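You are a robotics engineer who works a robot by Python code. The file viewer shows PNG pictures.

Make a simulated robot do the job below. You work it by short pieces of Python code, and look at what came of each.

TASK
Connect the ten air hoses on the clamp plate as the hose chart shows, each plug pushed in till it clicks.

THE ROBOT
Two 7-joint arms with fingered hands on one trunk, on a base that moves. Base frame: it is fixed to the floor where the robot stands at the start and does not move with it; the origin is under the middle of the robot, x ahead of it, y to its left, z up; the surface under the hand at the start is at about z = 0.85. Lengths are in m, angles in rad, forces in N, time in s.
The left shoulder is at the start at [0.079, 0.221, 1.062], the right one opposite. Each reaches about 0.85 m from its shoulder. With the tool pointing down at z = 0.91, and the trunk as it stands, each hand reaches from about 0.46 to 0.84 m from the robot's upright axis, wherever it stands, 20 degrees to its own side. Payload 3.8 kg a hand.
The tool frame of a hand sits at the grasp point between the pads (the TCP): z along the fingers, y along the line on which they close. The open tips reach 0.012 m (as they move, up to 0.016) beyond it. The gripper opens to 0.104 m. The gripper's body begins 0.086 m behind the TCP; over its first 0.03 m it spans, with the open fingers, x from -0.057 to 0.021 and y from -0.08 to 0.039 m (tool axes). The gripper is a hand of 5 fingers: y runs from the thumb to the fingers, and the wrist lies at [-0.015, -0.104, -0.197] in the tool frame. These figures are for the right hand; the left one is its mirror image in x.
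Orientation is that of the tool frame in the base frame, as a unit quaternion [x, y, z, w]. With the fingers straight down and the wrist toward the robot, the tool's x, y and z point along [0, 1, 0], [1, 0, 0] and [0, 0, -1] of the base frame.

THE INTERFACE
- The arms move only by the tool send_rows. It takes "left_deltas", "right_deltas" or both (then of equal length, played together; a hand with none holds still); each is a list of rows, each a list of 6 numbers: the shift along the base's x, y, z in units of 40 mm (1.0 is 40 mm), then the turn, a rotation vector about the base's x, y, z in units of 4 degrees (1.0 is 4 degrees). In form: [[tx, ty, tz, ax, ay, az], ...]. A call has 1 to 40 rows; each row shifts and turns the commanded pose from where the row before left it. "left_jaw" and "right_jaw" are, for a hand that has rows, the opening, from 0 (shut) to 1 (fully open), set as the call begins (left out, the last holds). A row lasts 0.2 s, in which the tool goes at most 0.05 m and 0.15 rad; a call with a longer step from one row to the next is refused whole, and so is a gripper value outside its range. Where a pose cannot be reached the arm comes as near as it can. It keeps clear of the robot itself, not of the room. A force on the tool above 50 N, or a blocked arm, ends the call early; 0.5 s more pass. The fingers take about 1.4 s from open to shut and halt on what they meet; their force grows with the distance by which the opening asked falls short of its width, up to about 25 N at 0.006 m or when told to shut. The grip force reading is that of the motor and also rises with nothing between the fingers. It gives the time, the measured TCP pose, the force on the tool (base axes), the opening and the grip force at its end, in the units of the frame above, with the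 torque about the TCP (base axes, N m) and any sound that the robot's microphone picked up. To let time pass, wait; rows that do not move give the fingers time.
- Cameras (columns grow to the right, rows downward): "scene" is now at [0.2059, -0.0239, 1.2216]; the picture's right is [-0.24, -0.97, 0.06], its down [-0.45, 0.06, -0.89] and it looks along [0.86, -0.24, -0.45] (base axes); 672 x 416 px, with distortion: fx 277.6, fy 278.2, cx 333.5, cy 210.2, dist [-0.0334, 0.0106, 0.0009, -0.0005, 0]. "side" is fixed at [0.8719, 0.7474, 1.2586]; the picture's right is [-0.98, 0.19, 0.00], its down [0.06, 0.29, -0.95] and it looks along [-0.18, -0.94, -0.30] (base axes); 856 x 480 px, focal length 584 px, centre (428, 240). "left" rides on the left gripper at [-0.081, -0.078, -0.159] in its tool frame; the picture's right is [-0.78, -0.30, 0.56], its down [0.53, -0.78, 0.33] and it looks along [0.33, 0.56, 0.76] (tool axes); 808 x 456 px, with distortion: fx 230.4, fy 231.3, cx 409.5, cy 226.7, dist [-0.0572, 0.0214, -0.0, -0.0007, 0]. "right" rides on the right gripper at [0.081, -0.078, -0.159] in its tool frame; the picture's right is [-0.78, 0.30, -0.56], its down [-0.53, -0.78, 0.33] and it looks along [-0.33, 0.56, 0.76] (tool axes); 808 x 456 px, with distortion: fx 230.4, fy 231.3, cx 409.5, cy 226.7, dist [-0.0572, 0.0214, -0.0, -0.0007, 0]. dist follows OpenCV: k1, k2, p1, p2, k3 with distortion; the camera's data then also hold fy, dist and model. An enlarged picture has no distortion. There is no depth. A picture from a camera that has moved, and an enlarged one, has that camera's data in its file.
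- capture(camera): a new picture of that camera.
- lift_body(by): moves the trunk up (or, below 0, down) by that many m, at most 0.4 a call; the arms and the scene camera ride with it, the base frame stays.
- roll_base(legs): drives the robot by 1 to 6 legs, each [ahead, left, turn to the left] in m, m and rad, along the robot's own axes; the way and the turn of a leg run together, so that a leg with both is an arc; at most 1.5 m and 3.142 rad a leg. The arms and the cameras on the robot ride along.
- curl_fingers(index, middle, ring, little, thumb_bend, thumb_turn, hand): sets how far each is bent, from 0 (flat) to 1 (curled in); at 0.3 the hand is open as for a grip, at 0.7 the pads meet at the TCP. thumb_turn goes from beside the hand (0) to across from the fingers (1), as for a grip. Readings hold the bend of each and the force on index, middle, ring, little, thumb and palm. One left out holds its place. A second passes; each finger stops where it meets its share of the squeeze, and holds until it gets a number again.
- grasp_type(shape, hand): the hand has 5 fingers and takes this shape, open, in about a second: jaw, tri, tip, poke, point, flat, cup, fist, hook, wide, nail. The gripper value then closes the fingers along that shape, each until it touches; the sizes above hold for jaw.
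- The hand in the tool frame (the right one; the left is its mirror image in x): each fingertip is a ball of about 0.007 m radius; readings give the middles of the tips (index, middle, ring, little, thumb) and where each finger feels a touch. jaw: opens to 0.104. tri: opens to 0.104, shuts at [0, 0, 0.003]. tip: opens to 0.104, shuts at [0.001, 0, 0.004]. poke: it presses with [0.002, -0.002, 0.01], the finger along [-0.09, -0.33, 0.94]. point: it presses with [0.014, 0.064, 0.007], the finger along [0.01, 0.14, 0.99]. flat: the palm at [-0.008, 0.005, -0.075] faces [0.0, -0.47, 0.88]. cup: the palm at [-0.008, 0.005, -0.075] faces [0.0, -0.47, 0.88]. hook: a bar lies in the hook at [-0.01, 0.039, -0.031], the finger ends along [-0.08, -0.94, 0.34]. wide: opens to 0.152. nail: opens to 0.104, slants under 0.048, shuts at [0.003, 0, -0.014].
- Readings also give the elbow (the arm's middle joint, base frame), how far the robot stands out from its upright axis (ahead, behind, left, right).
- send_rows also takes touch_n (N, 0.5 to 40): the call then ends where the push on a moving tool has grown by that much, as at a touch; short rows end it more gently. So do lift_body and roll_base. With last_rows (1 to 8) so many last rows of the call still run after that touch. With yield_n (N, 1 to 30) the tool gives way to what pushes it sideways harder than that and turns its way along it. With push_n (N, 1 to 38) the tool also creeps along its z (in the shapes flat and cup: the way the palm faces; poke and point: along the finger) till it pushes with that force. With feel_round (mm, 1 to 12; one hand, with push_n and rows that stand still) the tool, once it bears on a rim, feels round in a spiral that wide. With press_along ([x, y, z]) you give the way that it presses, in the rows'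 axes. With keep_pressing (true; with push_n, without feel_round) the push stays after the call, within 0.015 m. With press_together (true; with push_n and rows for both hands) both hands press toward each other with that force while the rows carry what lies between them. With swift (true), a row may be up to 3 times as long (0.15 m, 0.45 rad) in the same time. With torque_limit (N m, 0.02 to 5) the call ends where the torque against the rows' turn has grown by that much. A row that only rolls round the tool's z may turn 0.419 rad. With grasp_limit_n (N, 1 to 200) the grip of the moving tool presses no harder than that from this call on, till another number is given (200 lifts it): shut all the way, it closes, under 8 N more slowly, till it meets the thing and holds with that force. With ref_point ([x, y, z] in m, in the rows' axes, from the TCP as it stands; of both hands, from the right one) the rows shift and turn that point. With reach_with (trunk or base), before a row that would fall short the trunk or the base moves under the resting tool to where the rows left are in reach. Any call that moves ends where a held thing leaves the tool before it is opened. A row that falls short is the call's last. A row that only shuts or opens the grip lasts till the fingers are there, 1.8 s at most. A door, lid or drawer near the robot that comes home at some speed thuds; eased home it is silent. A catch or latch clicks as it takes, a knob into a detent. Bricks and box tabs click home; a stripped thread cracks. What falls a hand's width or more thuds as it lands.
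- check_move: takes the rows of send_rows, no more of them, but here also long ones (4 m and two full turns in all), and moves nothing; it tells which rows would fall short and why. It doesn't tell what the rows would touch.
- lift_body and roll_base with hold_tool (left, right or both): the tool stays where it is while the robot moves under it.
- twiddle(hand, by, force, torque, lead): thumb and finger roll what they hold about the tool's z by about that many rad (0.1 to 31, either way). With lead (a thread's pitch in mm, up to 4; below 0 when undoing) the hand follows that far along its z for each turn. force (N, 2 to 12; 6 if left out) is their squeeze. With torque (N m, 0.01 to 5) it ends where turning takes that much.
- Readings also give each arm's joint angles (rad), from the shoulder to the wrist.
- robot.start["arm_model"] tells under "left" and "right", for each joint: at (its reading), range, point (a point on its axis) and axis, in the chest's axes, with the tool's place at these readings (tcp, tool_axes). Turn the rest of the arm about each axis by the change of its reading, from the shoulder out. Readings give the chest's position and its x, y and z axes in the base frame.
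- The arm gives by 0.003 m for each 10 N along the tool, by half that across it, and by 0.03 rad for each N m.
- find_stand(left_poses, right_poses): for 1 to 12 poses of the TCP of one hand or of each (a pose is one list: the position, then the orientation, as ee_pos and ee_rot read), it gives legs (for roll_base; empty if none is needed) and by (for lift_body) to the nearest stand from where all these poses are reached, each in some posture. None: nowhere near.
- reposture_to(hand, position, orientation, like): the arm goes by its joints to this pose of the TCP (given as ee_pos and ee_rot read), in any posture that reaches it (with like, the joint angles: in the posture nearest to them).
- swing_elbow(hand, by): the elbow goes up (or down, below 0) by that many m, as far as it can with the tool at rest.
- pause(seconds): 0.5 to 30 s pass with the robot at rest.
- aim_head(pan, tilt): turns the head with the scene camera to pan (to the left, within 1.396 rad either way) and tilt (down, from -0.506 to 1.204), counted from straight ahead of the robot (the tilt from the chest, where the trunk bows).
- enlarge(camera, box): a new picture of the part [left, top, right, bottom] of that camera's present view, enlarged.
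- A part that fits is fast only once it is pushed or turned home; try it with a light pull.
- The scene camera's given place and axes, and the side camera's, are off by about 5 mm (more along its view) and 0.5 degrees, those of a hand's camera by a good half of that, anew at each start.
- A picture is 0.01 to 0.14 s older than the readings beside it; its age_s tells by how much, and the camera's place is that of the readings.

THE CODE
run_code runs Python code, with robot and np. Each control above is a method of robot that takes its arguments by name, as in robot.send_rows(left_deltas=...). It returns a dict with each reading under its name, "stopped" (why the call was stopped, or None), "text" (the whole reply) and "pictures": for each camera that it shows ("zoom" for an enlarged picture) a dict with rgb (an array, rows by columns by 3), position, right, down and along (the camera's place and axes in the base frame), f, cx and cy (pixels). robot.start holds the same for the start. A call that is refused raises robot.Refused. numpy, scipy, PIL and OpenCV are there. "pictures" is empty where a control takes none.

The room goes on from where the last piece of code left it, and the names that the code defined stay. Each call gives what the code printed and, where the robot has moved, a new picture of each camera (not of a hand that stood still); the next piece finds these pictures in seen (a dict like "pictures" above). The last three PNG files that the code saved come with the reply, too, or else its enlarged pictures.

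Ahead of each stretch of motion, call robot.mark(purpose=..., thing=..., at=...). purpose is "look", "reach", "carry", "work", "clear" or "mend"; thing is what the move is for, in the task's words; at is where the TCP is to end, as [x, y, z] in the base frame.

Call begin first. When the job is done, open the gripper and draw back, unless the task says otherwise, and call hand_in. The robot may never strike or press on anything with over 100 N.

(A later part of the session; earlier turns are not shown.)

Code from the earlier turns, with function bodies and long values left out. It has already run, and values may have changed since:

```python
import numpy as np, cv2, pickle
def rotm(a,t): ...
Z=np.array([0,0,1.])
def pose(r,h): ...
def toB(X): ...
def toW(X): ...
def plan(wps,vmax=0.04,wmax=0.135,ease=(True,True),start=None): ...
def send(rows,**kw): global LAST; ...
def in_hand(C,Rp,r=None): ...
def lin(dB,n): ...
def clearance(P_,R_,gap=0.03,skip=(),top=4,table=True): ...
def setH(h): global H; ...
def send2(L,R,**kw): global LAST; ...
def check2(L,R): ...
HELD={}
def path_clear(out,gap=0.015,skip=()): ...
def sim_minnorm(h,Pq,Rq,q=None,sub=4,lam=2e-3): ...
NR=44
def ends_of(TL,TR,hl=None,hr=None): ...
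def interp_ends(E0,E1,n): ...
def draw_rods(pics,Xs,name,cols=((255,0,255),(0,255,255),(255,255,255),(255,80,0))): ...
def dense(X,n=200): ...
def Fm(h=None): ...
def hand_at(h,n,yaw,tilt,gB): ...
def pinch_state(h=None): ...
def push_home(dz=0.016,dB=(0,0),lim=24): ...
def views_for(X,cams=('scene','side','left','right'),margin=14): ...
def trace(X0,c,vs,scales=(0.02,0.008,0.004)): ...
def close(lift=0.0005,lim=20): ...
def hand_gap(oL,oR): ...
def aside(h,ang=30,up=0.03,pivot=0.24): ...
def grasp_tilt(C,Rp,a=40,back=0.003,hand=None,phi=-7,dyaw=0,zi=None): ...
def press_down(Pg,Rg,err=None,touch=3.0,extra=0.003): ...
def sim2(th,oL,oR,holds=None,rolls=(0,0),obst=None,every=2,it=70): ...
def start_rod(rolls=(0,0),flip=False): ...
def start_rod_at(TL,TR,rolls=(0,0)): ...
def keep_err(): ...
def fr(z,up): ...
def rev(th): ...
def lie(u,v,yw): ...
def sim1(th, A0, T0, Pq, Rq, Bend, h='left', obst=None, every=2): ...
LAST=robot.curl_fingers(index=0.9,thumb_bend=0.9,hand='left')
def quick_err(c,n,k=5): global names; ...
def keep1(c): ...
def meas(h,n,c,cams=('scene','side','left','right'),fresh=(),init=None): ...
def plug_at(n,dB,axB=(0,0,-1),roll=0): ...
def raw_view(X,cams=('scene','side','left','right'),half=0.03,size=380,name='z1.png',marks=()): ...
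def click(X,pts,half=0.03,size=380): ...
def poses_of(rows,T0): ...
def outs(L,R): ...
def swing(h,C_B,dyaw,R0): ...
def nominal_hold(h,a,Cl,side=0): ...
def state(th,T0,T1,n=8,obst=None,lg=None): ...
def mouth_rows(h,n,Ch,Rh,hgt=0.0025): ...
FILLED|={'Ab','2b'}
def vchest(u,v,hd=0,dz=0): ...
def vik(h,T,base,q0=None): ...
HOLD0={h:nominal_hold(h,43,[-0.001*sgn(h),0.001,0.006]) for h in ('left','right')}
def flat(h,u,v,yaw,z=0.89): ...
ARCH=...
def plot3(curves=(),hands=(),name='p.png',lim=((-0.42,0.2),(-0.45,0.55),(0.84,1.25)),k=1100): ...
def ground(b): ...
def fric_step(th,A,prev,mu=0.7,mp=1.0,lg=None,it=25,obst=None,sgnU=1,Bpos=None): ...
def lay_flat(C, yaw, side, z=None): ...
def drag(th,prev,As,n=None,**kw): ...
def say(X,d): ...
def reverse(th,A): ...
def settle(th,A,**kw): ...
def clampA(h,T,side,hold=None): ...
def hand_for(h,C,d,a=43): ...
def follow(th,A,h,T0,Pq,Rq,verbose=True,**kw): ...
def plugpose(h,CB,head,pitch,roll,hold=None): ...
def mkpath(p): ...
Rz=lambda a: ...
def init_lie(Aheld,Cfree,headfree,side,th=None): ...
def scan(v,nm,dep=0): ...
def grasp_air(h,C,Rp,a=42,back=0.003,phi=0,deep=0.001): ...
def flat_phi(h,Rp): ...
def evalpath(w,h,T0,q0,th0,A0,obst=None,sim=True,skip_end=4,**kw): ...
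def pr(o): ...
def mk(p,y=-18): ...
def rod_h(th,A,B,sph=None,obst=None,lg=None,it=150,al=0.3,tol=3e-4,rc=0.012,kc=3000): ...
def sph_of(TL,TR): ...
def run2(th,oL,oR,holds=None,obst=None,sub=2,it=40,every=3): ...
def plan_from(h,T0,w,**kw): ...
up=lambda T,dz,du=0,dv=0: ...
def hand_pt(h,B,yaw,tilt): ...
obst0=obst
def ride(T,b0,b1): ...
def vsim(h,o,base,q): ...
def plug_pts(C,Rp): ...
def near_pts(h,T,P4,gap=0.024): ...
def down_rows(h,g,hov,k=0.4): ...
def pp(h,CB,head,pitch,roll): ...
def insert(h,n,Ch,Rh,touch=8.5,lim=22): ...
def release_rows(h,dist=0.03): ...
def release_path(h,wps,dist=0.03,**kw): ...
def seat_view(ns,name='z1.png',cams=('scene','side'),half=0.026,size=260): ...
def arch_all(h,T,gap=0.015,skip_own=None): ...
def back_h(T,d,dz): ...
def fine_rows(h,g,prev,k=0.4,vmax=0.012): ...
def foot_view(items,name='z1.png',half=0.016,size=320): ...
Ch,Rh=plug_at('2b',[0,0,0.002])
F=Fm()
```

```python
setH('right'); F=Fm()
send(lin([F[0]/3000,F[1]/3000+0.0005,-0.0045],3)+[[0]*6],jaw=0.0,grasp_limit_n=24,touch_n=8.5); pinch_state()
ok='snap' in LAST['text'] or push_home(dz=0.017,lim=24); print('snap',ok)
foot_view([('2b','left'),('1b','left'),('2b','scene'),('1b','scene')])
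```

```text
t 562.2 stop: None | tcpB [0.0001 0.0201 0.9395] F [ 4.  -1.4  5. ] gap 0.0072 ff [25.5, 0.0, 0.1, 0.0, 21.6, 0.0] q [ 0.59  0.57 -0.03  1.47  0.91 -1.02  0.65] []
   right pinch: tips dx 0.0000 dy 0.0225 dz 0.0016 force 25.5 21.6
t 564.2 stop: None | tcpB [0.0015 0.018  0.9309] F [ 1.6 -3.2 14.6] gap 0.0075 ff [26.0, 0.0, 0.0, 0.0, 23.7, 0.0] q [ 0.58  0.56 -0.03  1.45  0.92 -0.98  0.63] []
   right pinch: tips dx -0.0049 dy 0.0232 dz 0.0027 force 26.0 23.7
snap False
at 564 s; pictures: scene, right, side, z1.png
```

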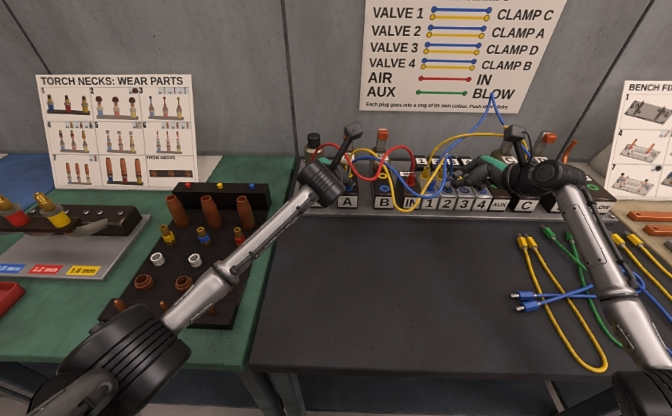

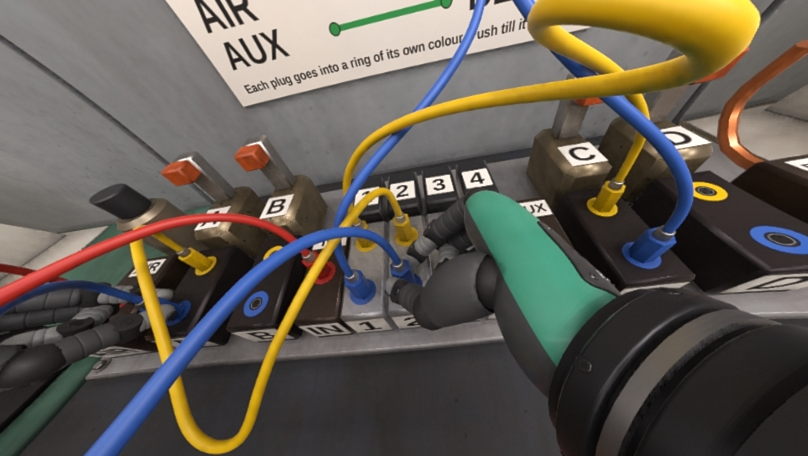

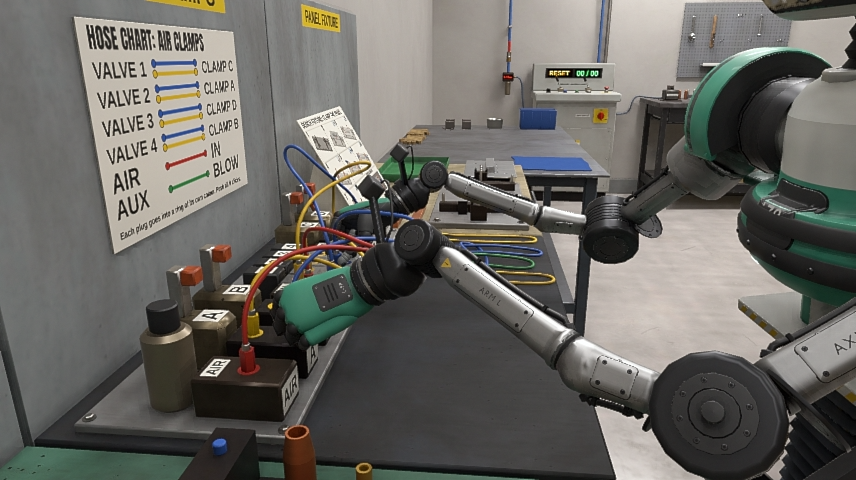

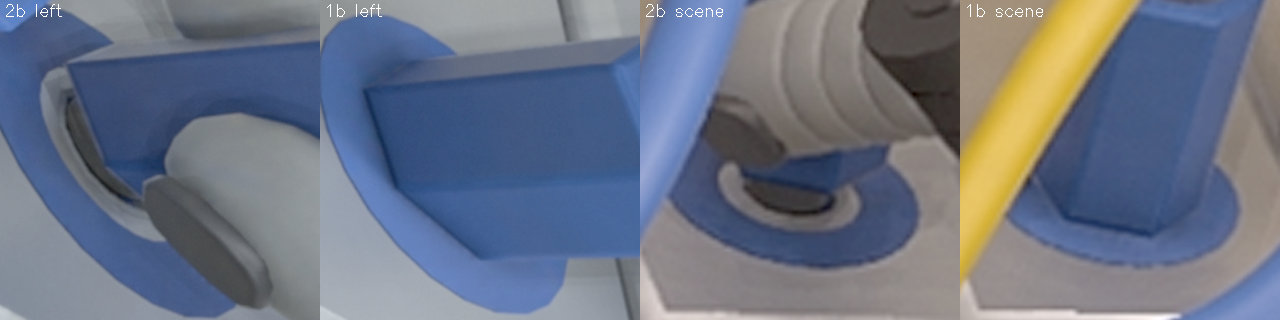

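```python
setH('right'); F=Fm()
send(lin([F[0]/2000,F[1]/1500,-0.001],2)+lin([0,0,-0.005],3)+[[0]*6]*2,jaw=0.0,grasp_limit_n=200,touch_n=9); pinch_state()
foot_view([('2b','left'),('1b','left'),('2b','scene'),('1b','scene')])
```

```text
t 566.0 stop: None | tcpB [0.0007 0.018  0.9262] F [-0.6 -1.5 16.1] gap 0.0088 ff [24.7, 0.0, 0.0, 0.1, 24.9, 0.0] q [ 0.57  0.56 -0.03  1.44  0.92 -0.98  0.62] ['heard: snap']
   right pinch: tips dx -0.0021 dy 0.0207 dz 0.0017 force 24.7 24.9
at 566 s; pictures: scene, right, side, z1.png
```

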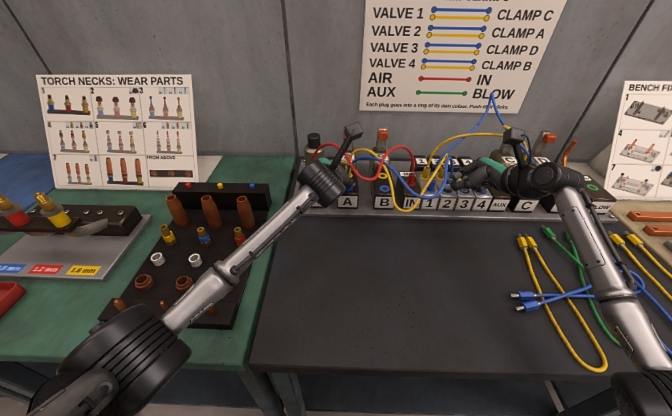

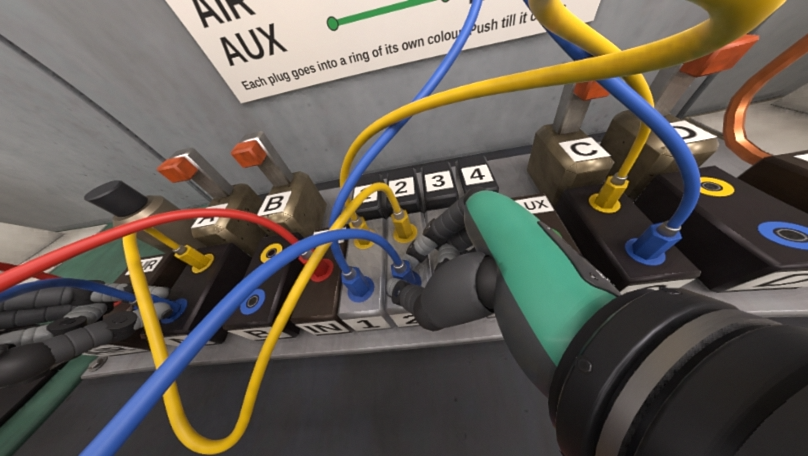

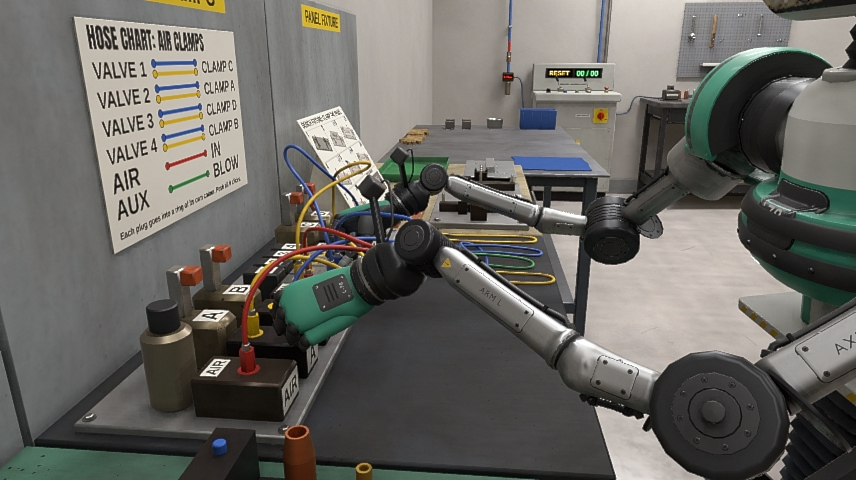

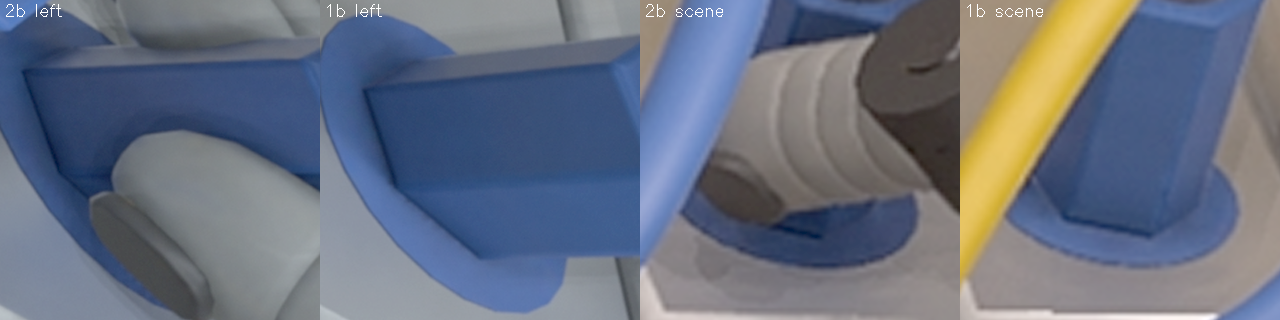

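```python
FL,FR_=Fm('left'),Fm('right')
send2(lin([FL[0]/2000,FL[1]/1500,-0.012],6)+[[0]*6]*2,lin([FR_[0]/2000,FR_[1]/1500,0.0105],6)+[[0]*6]*2,left_jaw=0.0,right_jaw=0.0,grasp_limit_n=24)
for h in ('left','right'): pinch_state(h)
foot_view([('2b','left'),('1b','left'),('2b','scene'),('1b','scene'),('Ab','right'),('Ay','right'),('Ab','scene'),('Ay','scene')])
```

```text
t 567.7 stop: None []
   L [0.0024 0.2631 0.9282] F [ 0.4  0.4 10.3] gap 0.0067 ff [25.1, 0.0, 0.1, 0.0, 24.3, 0.0] q [ 0.91  0.05 -0.82  1.31 -0.05 -1.04  1.84] elb [-0.43  0.51  0.98]
   R [-0.0011  0.0189  0.9279] F [2.4 1.8 3.2] gap 0.008 ff [22.2, 0.0, 0.0, 0.0, 21.0, 0.0] q [ 0.58  0.56 -0.03  1.44  0.92 -0.99  0.63] elb [-0.47 -0.09  0.96]
   left pinch: tips dx 0.0008 dy 0.0225 dz 0.0024 force 25.1 24.3
   right pinch: tips dx 0.0016 dy 0.0235 dz 0.0025 force 22.2 21.0
at 568 s; pictures: scene, side, z1.png
```

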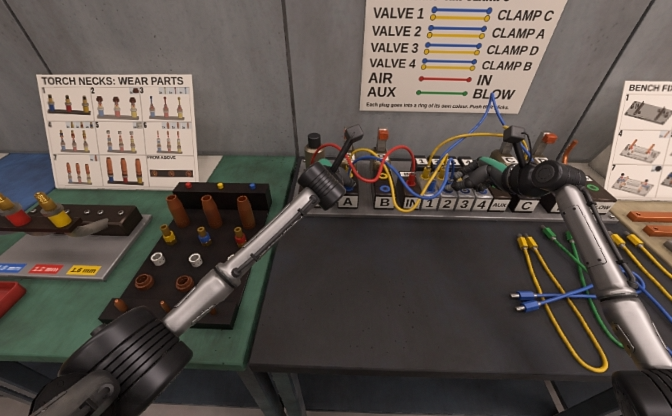

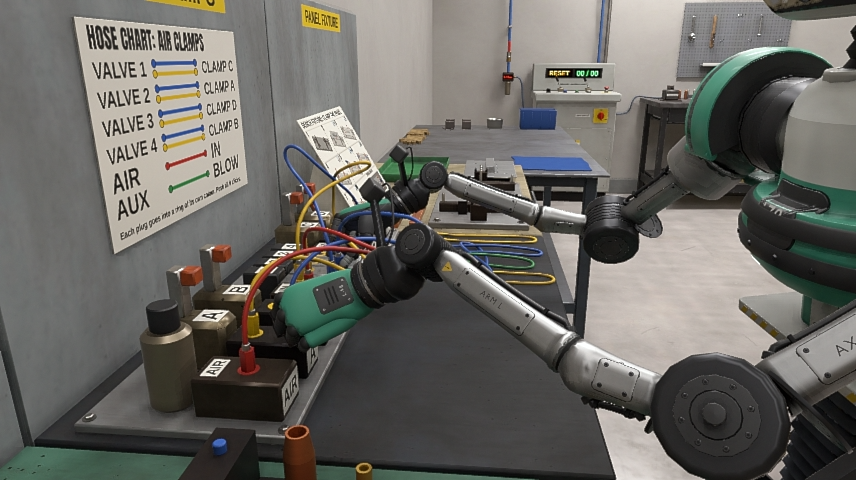

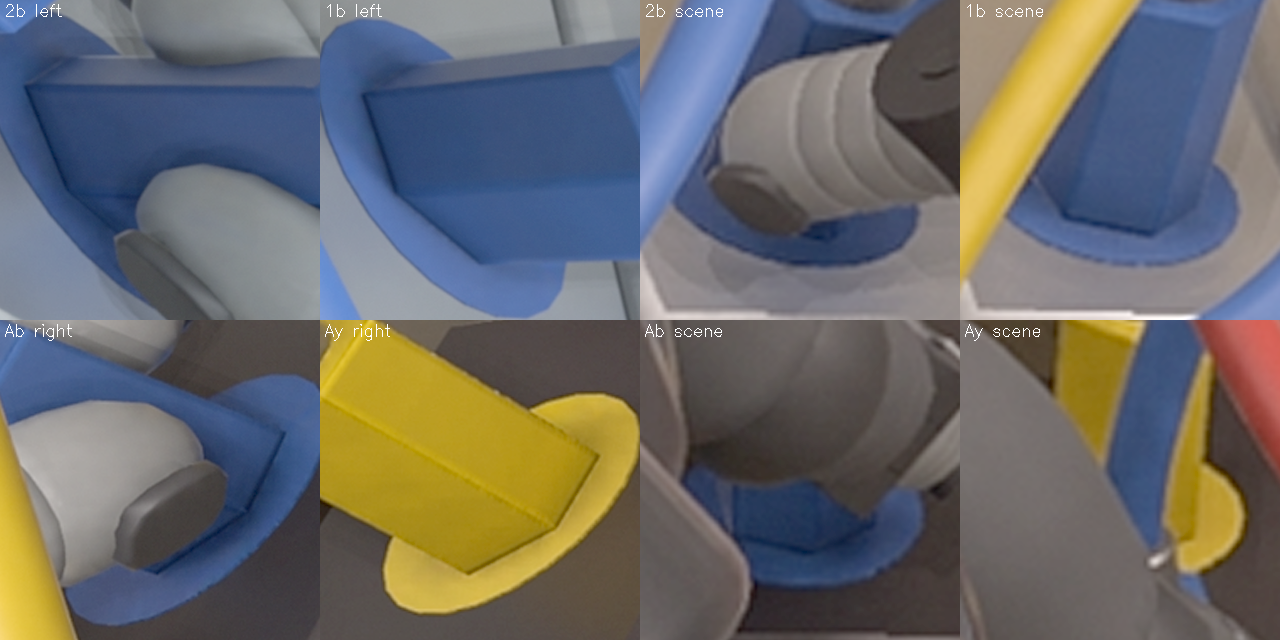

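```python
TL,TR=pose(LAST,'left'),pose(LAST,'right')
setH('left'); T0=up(TL,0.0)
eL=(toW([-0.235,0.385,1.0]),rotm(Z,np.radians(-10))@TL[1]); eR=(toW([-0.225,-0.03,1.01]),TR[1])
Lr=plan([back_h(TL,0.03,0.006),back_h(TL,0.07,0.016),(toW([-0.14,0.37,0.975]),None),eL])[0]
setH('right'); Rr=plan([back_h(TR,0.03,0.006),back_h(TR,0.06,0.016),(toW([-0.13,-0.05,0.97]),None),eR])[0]
L=lin([0,0,0.007],1)+[[0]*6]*2+Lr; R=lin([0,0,0.002],1)+[[0]*6]*2+Rr
o=outs(L,R); path_clear(o,gap=0.026,skip=('Ab','2b'))
for h,oo in zip(('left','right'),o):
    setH(h); Q=sim_minnorm(h,oo[1],oo[2]); print(h,'q6',Q[:,5].min().round(2),Q[:,5].max().round(2),'q4',Q[:,3].max().round(2),'q2',Q[:,1].min().round(2),Q[-1].round(2))
    print([(i,arch_all(h,T,0.024)) for i,T in enumerate(zip(oo[1],oo[2])) if arch_all(h,T,0.024)])
if check2(L,R):
    robot.mark(purpose='clear',thing='blue hose of valve 2 and clamp A',at=[float(x) for x in eR[0]])
    send2(L[:10],R[:10],left_jaw=0.26,right_jaw=0.26); Lrest,Rrest=L[10:],R[10:]
```

```text
left [(0.0109, 'AIR', 'lit2')]
right [(0.0078, 'valves', 'lit2')]
left q6 -1.31 -1.05 q4 2.49 q2 0.05 [ 0.43  0.77 -0.51  2.49  0.34 -1.31  1.76]
[(0, {'Ab': (0.018, 'th1'), 'IN': (0.01, 'idxE')}), (1, {'Ab': (0.018, 'th1'), 'IN': (0.01, 'idxE')}), (2, {'Ab': (0.018, 'th1'), 'IN': (0.01, 'idxE')}), (3, {'IN': (0.02, 'idx2')})]
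right q6 -1.28 -1.0 q4 2.29 q2 0.57 [-0.19  0.63  0.7   2.29  1.19 -1.28  0.77]
[(3, {'1y': (0.02, 'palm0')})]
12 rows: ['every row is in reach']
t 570.8 stop: None []
   L [-0.1948  0.3813  0.9897] F [ 0.1  1.3 -0.2] gap 0.0298 ff [0.0, 0.1, 0.0, 0.0, 0.1, 0.1] q [ 0.51  0.69 -0.58  2.34  0.28 -1.3   1.74] elb [-0.56  0.68  0.96]
   R [-0.1889 -0.039   0.9925] F [ 0.6 -0.3  0.5] gap 0.0294 ff [0.0, 0.0, 0.0, 0.1, 0.0, 0.0] q [-0.09  0.66  0.59  2.15  1.15 -1.23  0.72] elb [-0.62 -0.14  0.95]
at 571 s; pictures: scene, right, left, side
```

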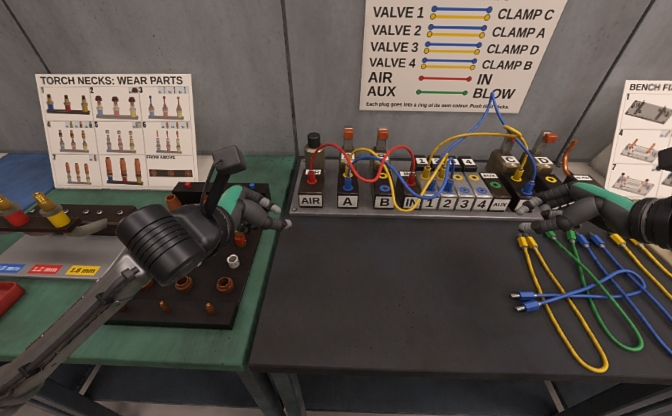

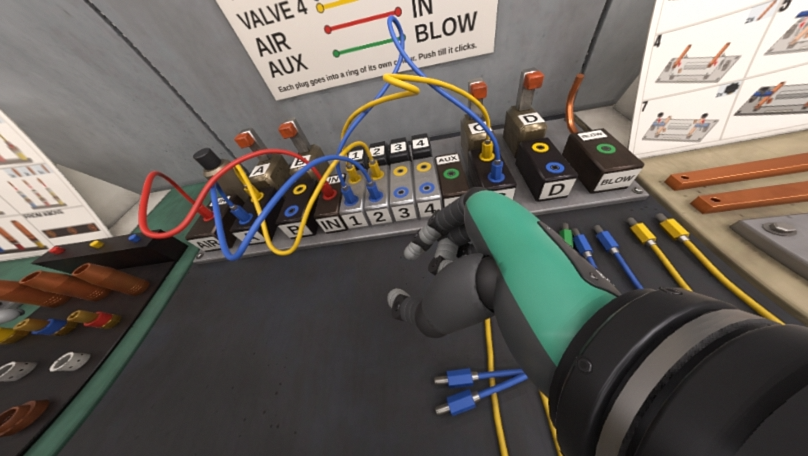

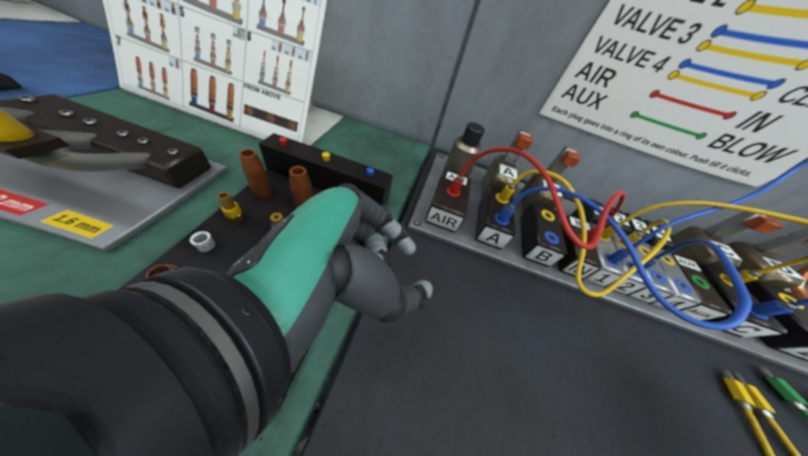

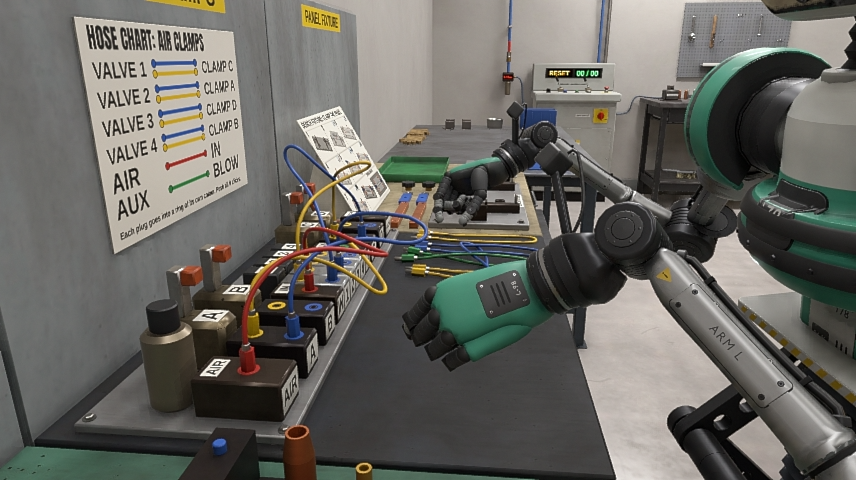

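```python
seat_view(['AIR','Ab','Ay','IN','1b','1y','2b','2y','Cb','Cy'][:5],name='a.png',cams=('scene','side'),size=240)
seat_view(['1y','2b','2y','Cb','Cy'],name='b.png',cams=('scene','right'),size=240)
for k,c in (('1y','y'),('1b','b'),('Ab','b')):
    ARCH[k]=trace(ARCH[k],c,views_for(ARCH[k],cams=('scene','side','right')),scales=(0.01,0.005))
for k in ('1y','1b','Ab'): print(k,toB(ARCH[k])[::4].round(3).tolist())
draw_rods(views_for(np.vstack([ARCH[k] for k in ('1y','1b','Ab')]),cams=('scene','side','right')),[ARCH[k] for k in ('1y','1b','Ab','Ay')],'c.png')
obst=np.vstack([dense(A)[::2] if len(dense(A))>150 else dense(A) for A in ARCH.values()]); print(obst.shape,obst0.shape)
```

```text
1y [[0.055, 0.063, 0.937], [0.055, 0.056, 0.985], [0.047, 0.027, 1.022], [0.028, -0.013, 1.043], [-0.004, -0.046, 1.058], [-0.045, -0.067, 1.072], [-0.049, -0.033, 1.078], [-0.011, -0.047, 1.06], [0.018, -0.082, 1.06], [0.036, -0.118, 1.037], [0.049, -0.151, 1.007], [0.055, -0.174, 0.968]]
1b [[0.0, 0.063, 0.937], [0.01, 0.056, 0.985], [0.028, 0.026, 1.016], [0.052, -0.011, 1.035], [0.08, -0.044, 1.056], [0.108, -0.061, 1.089], [0.077, -0.049, 1.106], [0.05, -0.066, 1.073], [0.029, -0.095, 1.043], [0.014, -0.13, 1.015], [0.004, -0.16, 0.981], [-0.0, -0.172, 0.937]]
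Ab [[0.0, 0.262, 0.937], [-0.002, 0.253, 0.981], [-0.023, 0.222, 1.008], [-0.06, 0.192, 1.02], [-0.101, 0.168, 1.015], [-0.144, 0.147, 1.005], [-0.154, 0.106, 1.018], [-0.115, 0.086, 1.029], [-0.071, 0.07, 1.026], [-0.031, 0.047, 1.015], [-0.006, 0.03, 0.981], [0.0, 0.018, 0.937]]
(500, 3) (800, 3)
at 571 s; pictures: a.png, b.png, c.png
```

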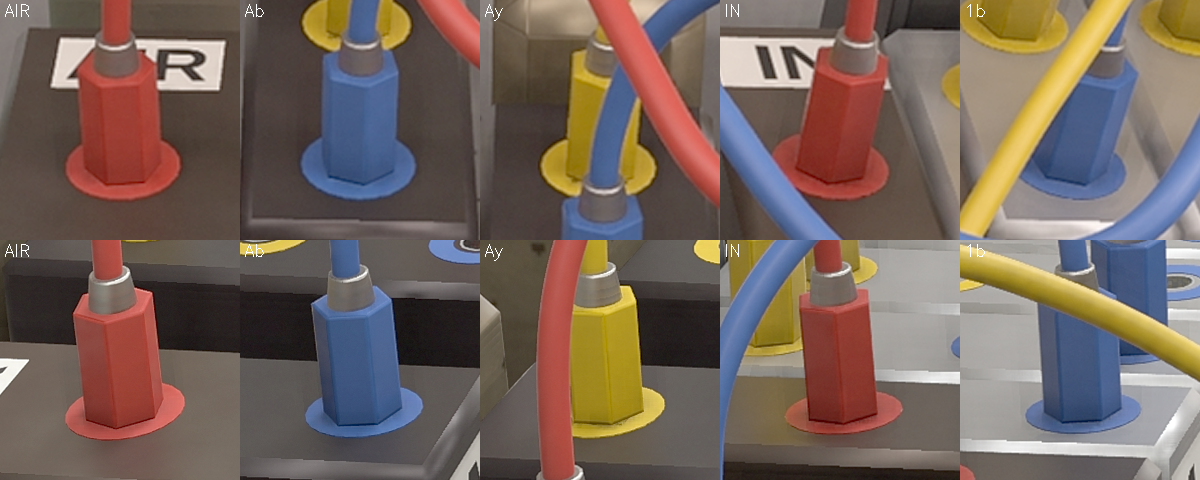

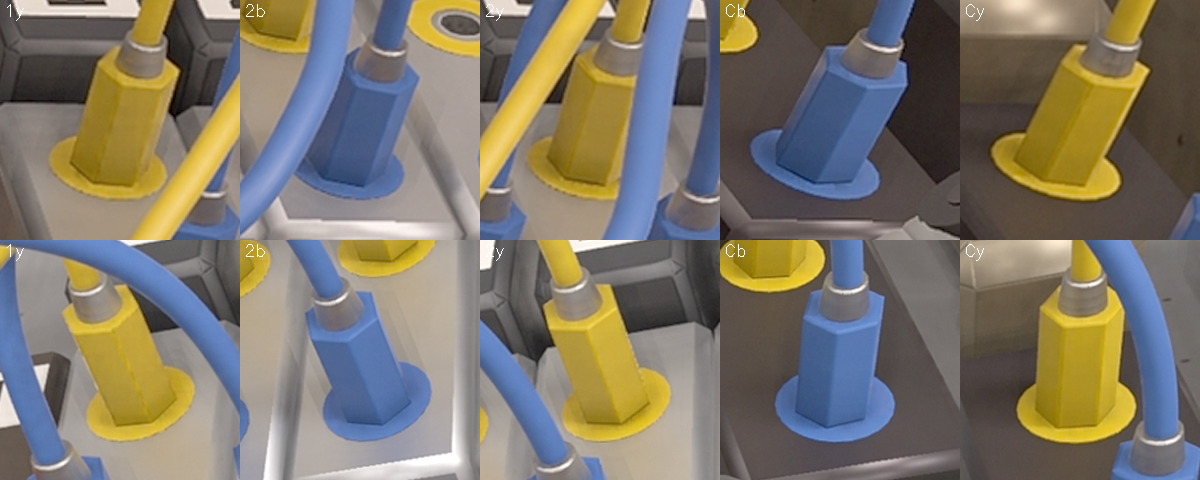

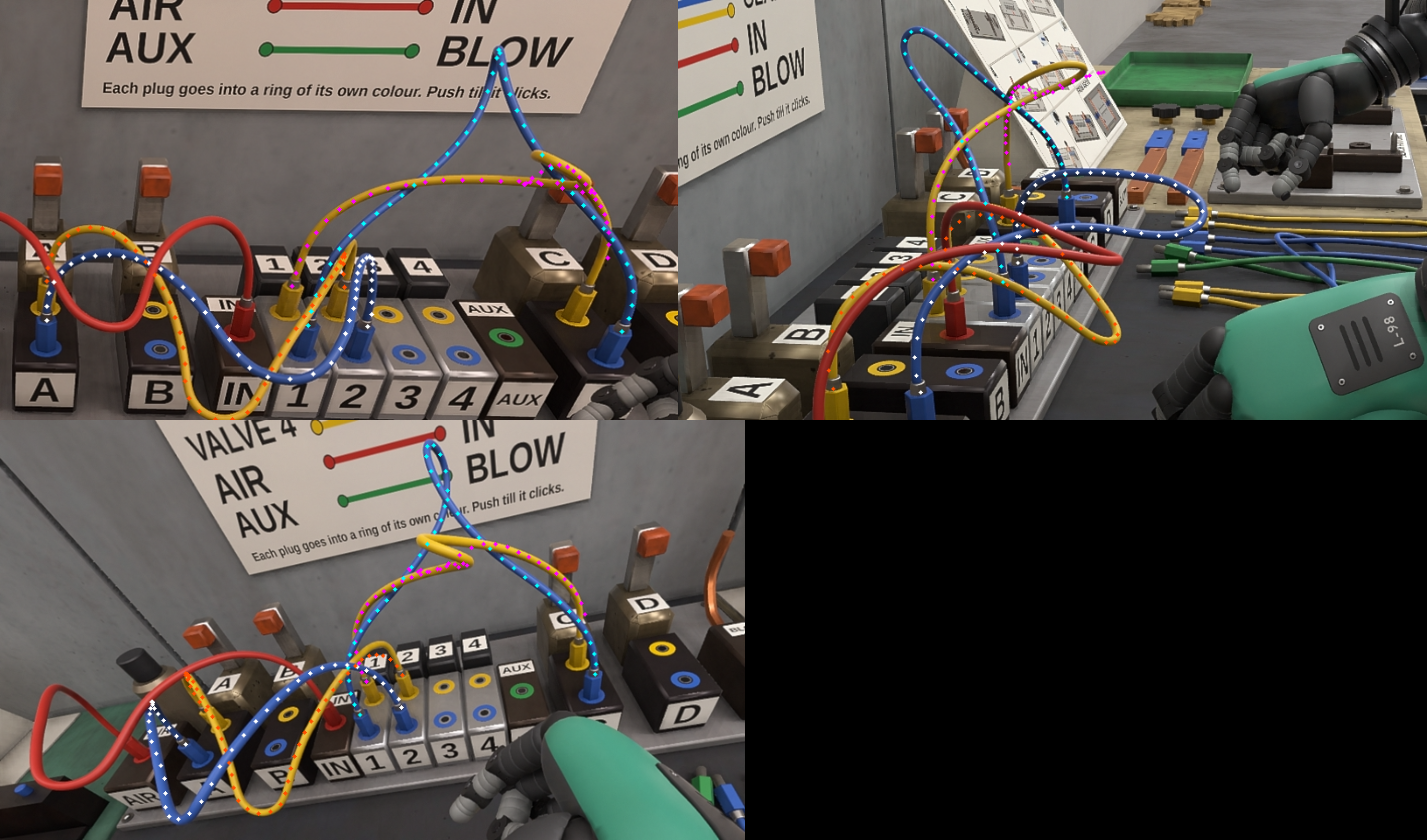

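```python
HELD['left']=HOLD0['left']; HELD['right']=HOLD0['right']
QF=np.array([0.95,-0.02,-0.49,1.06,-0.67,-1.71,2.54]); QN=np.array([1.03,0.27,-0.69,1.14,0.81,-0.85,0.9])
def arch_path(h,o,gap=0.015):
    best={}
    for i,T in enumerate(zip(o[1],o[2])):
        for k,(d,nm) in arch_all(h,T,gap).items():
            if k not in best or d<best[k][0]: best[k]=(d,nm,i)
    return best
def try2(th,sL,sR,wl,wr,base=None,qs=None,every=2,plot=None,lim=((-0.35,0.2),(-0.5,0.25),(0.84,1.25))):
    oL=plan_from('left',sL,wl); oR=plan_from('right',sR,wr)
    th_,X_=run2(th,oL,oR,obst=obst,every=every)
    for h,o in (('left',oL),('right',oR)):
        setH(h); s='      %s %d rows arch %s box %s'%(h,len(o[0]),arch_path(h,o),min(clearance(P_,R_,0.015,top=1,table=False)[0] for P_,R_ in zip(o[1],o[2])))
        if base is not None:
            A=vsim(h,(None,o[1][::-1],o[2][::-1]),base,qs[h]); s+=' q6 %.2f..%.2f q4 %.2f..%.2f q2 %.2f err %.3f'%(A[:,5].min(),A[:,5].max(),A[:,3].min(),A[:,3].max(),A[:,1].min(),A[:,7].max())
        print(s)
    print('      gap',hand_gap(oL,oR))
    if plot: plot3([(X_,'m')],[('left',wl[-1]),('right',wr[-1])],name=plot,lim=lim,k=1100)
    return th_,X_
sL=hand_pt('left',[-0.19,-0.10,1.02],-40,38); sR=hand_pt('right',[-0.19,-0.36,1.03],-30,38)
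TLt=flat('left',-0.13,-0.22,30,0.89); TRt=flat('right',-0.105,-0.393,0,0.89)
thc,Xc,mL,mR=state(start_rod_at(TLt,TRt),(TLt,TRt),(sL,sR),n=12); print(mL,mR,toB(Xc[NR//2]))
wl=[hand_at('left','3y',-100,50,[-0.15,-0.02,0.065]),hand_at('left','3y',-108,52,[-0.06,-0.008,0.052]),hand_at('left','3y',-108,50,[0,0,0.04])]
wr=[hand_at('right','Dy',-38,43,[-0.08,-0.03,0.09]),hand_at('right','Dy',-38,43,[0,0,0.04])]
thF,XF=try2(thc,sL,sR,wl,wr,base=(-0.675,-0.21,-8),qs={'left':QF,'right':QN},plot='p.png')
```

```text
[-6.  4. 11.] [ 6.  6. 11.] [-0.3491 -0.2281  1.1256]
   myL [3, 1, -1, -3, -5, -8, -9] myR [6, 6, 4, 3, 1, 1, 3] end [-7.0, -9.0, 12.0, 7.0, 4.0, 14.0] U [-0.1  -0.15  0.96] contact 69
      left 14 rows arch {'1y': (0.013, 'palm0', 13), 'Ab': (0.015, 'mid2', 12), '1b': (0.018, 'wristT', 13)} box (0.013, 'plug2y', 'idx0') q6 -1.82..-1.67 q4 1.01..2.49 q2 -0.08 err 0.000
      right 9 rows arch {} box (0.0166, 'noz', 'mid2') q6 -1.32..-0.93 q4 1.06..2.22 q2 0.11 err 0.000
      gap 0.045
at 571 s; pictures: p.png
```

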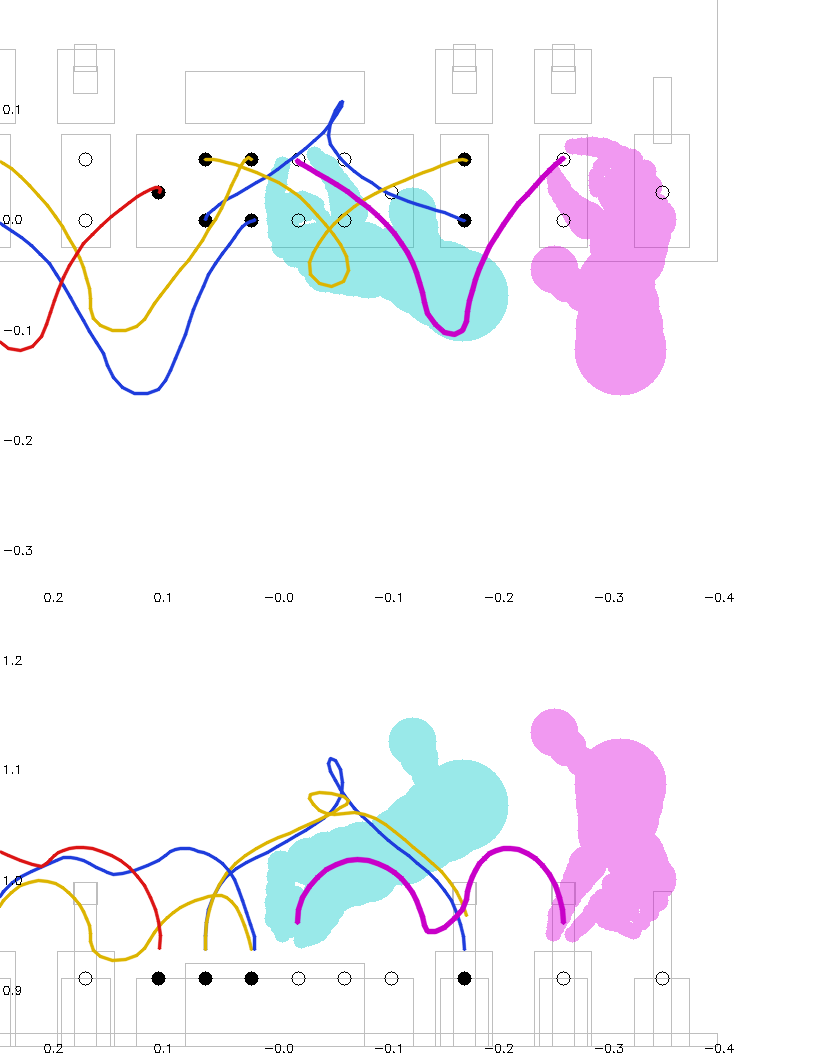

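```python
def obst_of(A): return np.vstack([dense(x)[::2] for x in A.values()])
def settle(th,T0,T1,obst):
    for A,B in interp_ends(ends_of(*T0,HOLD0['left'],HOLD0['right']),ends_of(*T1,HOLD0['left'],HOLD0['right']),3): th,X,info=rod_h(th,A,B,obst=obst,it=120)
    th,X,info=rod_h(th,A,B,obst=obst,it=600); return th,X
ARCH_real=dict(ARCH); obst_real=obst_of(ARCH)
_,X3y=settle(thF,(wl[-1],wr[-1]),(hand_at('left','3y',-108,43,[0,0,0.0165]),hand_at('right','Dy',-38,43,[0,0,0.0165])),obst_real)
ARCH['3y']=X3y; obst=obst_of(ARCH); FILLED_real=set(FILLED); FILLED|={'3y','Dy'}; print(toB(X3y)[::4].round(2).tolist())
wl=[hand_at('left','3b',-100,50,[-0.13,-0.0,0.06]),hand_at('left','3b',-105,52,[-0.05,-0.002,0.048]),hand_at('left','3b',-105,50,[0,0,0.04])]
wr=[hand_at('right','Db',-20,43,[-0.07,-0.04,0.09]),hand_at('right','Db',-20,43,[0,0,0.04])]
thG,XG=try2(thc,sL,sR,wl,wr,base=(-0.675,-0.21,-8),qs={'left':QF,'right':QN},plot='a.png')
_,X3b=settle(thG,(wl[-1],wr[-1]),(hand_at('left','3b',-105,43,[0,0,0.0165]),hand_at('right','Db',-20,43,[0,0,0.0165])),obst)
ARCH['3b']=X3b; obst=obst_of(ARCH); FILLED|={'3b','Db'}; print(toB(X3b)[::4].round(2).tolist())
for n in ('4y','4b'):
    for yaw in (0,-20,-40,-60,-75): print(n,yaw,arch_all('right',hand_at('right',n,yaw,47,[0,0,0.03])))
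for n in ('By','Bb'):
    for yaw in (-30,-45,-60,-75): print(n,yaw,arch_all('left',hand_at('left',n,yaw,47,[0,0,0.03])))
print('AUX',arch_all('left',hand_at('left','AUX',-110,50,[0,0,0.03])))
plot3([],[('left',hand_at('left','By',-50,47,[0,0,0.03])),('right',hand_at('right','4y',-60,47,[0,0,0.03]))],name='b.png',lim=((-0.3,0.2),(-0.45,0.45),(0.84,1.2)),k=1100)
ARCH_simF=dict(ARCH); ARCH.clear(); ARCH.update(ARCH_real); FILLED.clear(); FILLED|=FILLED_real; obst=obst_real
```

```text
[[0.06, -0.02, 0.94], [0.05, -0.03, 0.98], [0.02, -0.06, 1.01], [-0.01, -0.1, 1.01], [-0.05, -0.12, 1.0], [-0.1, -0.13, 0.98], [-0.1, -0.17, 1.0], [-0.06, -0.18, 1.02], [-0.02, -0.2, 1.02], [0.02, -0.23, 1.01], [0.05, -0.25, 0.98], [0.06, -0.26, 0.94]]
   myL [3, 2, 0, -2, -5, -9, -9] myR [6, 7, 7, 7, 6, 6, 8] end [-7.0, -9.0, 12.0, 6.0, 8.0, 13.0] U [-0.16 -0.16  0.97] contact 82
      left 13 rows arch {'3y': (0.011, 'wristT', 12)} box (0.0127, 'plug2b', 'idx0') q6 -1.82..-1.71 q4 1.41..2.50 q2 -0.07 err 0.000
      right 8 rows arch {} box (0.0254, 'plugDy', 'idx0') q6 -1.27..-0.87 q4 1.31..2.21 q2 0.31 err 0.000
      gap 0.078
[[0.0, -0.02, 0.94], [-0.01, -0.03, 0.98], [-0.03, -0.06, 1.01], [-0.07, -0.1, 1.01], [-0.11, -0.12, 1.0], [-0.15, -0.13, 0.99], [-0.16, -0.17, 1.01], [-0.11, -0.18, 1.02], [-0.07, -0.2, 1.03], [-0.03, -0.23, 1.01], [-0.01, -0.25, 0.98], [0.0, -0.26, 0.94]]
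4y 0 {'1b': (-0.004, 'palmE'), '1y': (-0.019, 'palm0'), '3y': (-0.022, 'wrist0'), '3b': (-0.007, 'wrist0')}
4y -20 {'1b': (-0.02, 'palm0'), '1y': (-0.019, 'palmT'), '3y': (-0.01, 'wrist0'), '3b': (-0.006, 'wrist0')}
4y -40 {'1b': (-0.02, 'palmT'), '1y': (0.001, 'idxE'), '3y': (-0.016, 'palmE'), '3b': (-0.018, 'wristT')}
4y -60 {'1b': (-0.002, 'palmT'), '1y': (0.005, 'cam0'), '3y': (-0.02, 'palm0'), '3b': (-0.02, 'palmE')}
4y -75 {'1b': (0.002, 'idxE'), '1y': (0.012, 'wrist0'), '3y': (-0.024, 'palmT'), '3b': (-0.02, 'palm0')}
4b 0 {'1b': (-0.021, 'palmT'), '1y': (0.005, 'palmT'), '3y': (-0.029, 'wristT'), '3b': (-0.026, 'wrist0')}
4b -20 {'1b': (-0.007, 'idxE'), '1y': (0.017, 'idxE'), '3y': (-0.011, 'thE'), '3b': (-0.015, 'wrist0')}
4b -40 {'1b': (0.006, 'idxE'), '3y': (-0.016, 'palm0'), '3b': (-0.017, 'palmE')}
4b -60 {'3y': (-0.016, 'palmT'), '3b': (-0.022, 'palm0')}
4b -75 {'3y': (-0.01, 'idxE'), '3b': (-0.023, 'palmT')}
By -30 {'Ay': (-0.016, 'th2'), 'Ab': (-0.014, 'palm0'), 'IN': (-0.021, 'wrist0')}
By -45 {'Ay': (-0.013, 'thE'), 'Ab': (-0.021, 'palmE'), 'IN': (-0.027, 'wristT')}
By -60 {'Ay': (-0.012, 'idx2'), 'Ab': (-0.03, 'wristT'), 'IN': (-0.022, 'palmE')}
By -75 {'Ay': (-0.01, 'idx2'), 'Ab': (-0.008, 'palmT'), 'IN': (-0.017, 'palm0')}
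Bb -30 {'Ay': (-0.007, 'th1'), 'Ab': (-0.009, 'midE'), 'IN': (-0.031, 'wristT')}
Bb -45 {'Ay': (-0.014, 'th1'), 'Ab': (-0.008, 'idxE'), 'IN': (-0.02, 'wristT')}
Bb -60 {'Ay': (-0.004, 'th1'), 'Ab': (-0.012, 'palmE'), 'IN': (-0.027, 'palm0')}
Bb -75 {'Ay': (-0.004, 'midT'), 'Ab': (-0.025, 'palm0'), 'IN': (-0.016, 'palm0')}
AUX {'1b': (-0.002, 'th2'), '3y': (-0.019, 'palmE'), '3b': (-0.034, 'wristT')}
at 571 s; pictures: a.png, b.png
```

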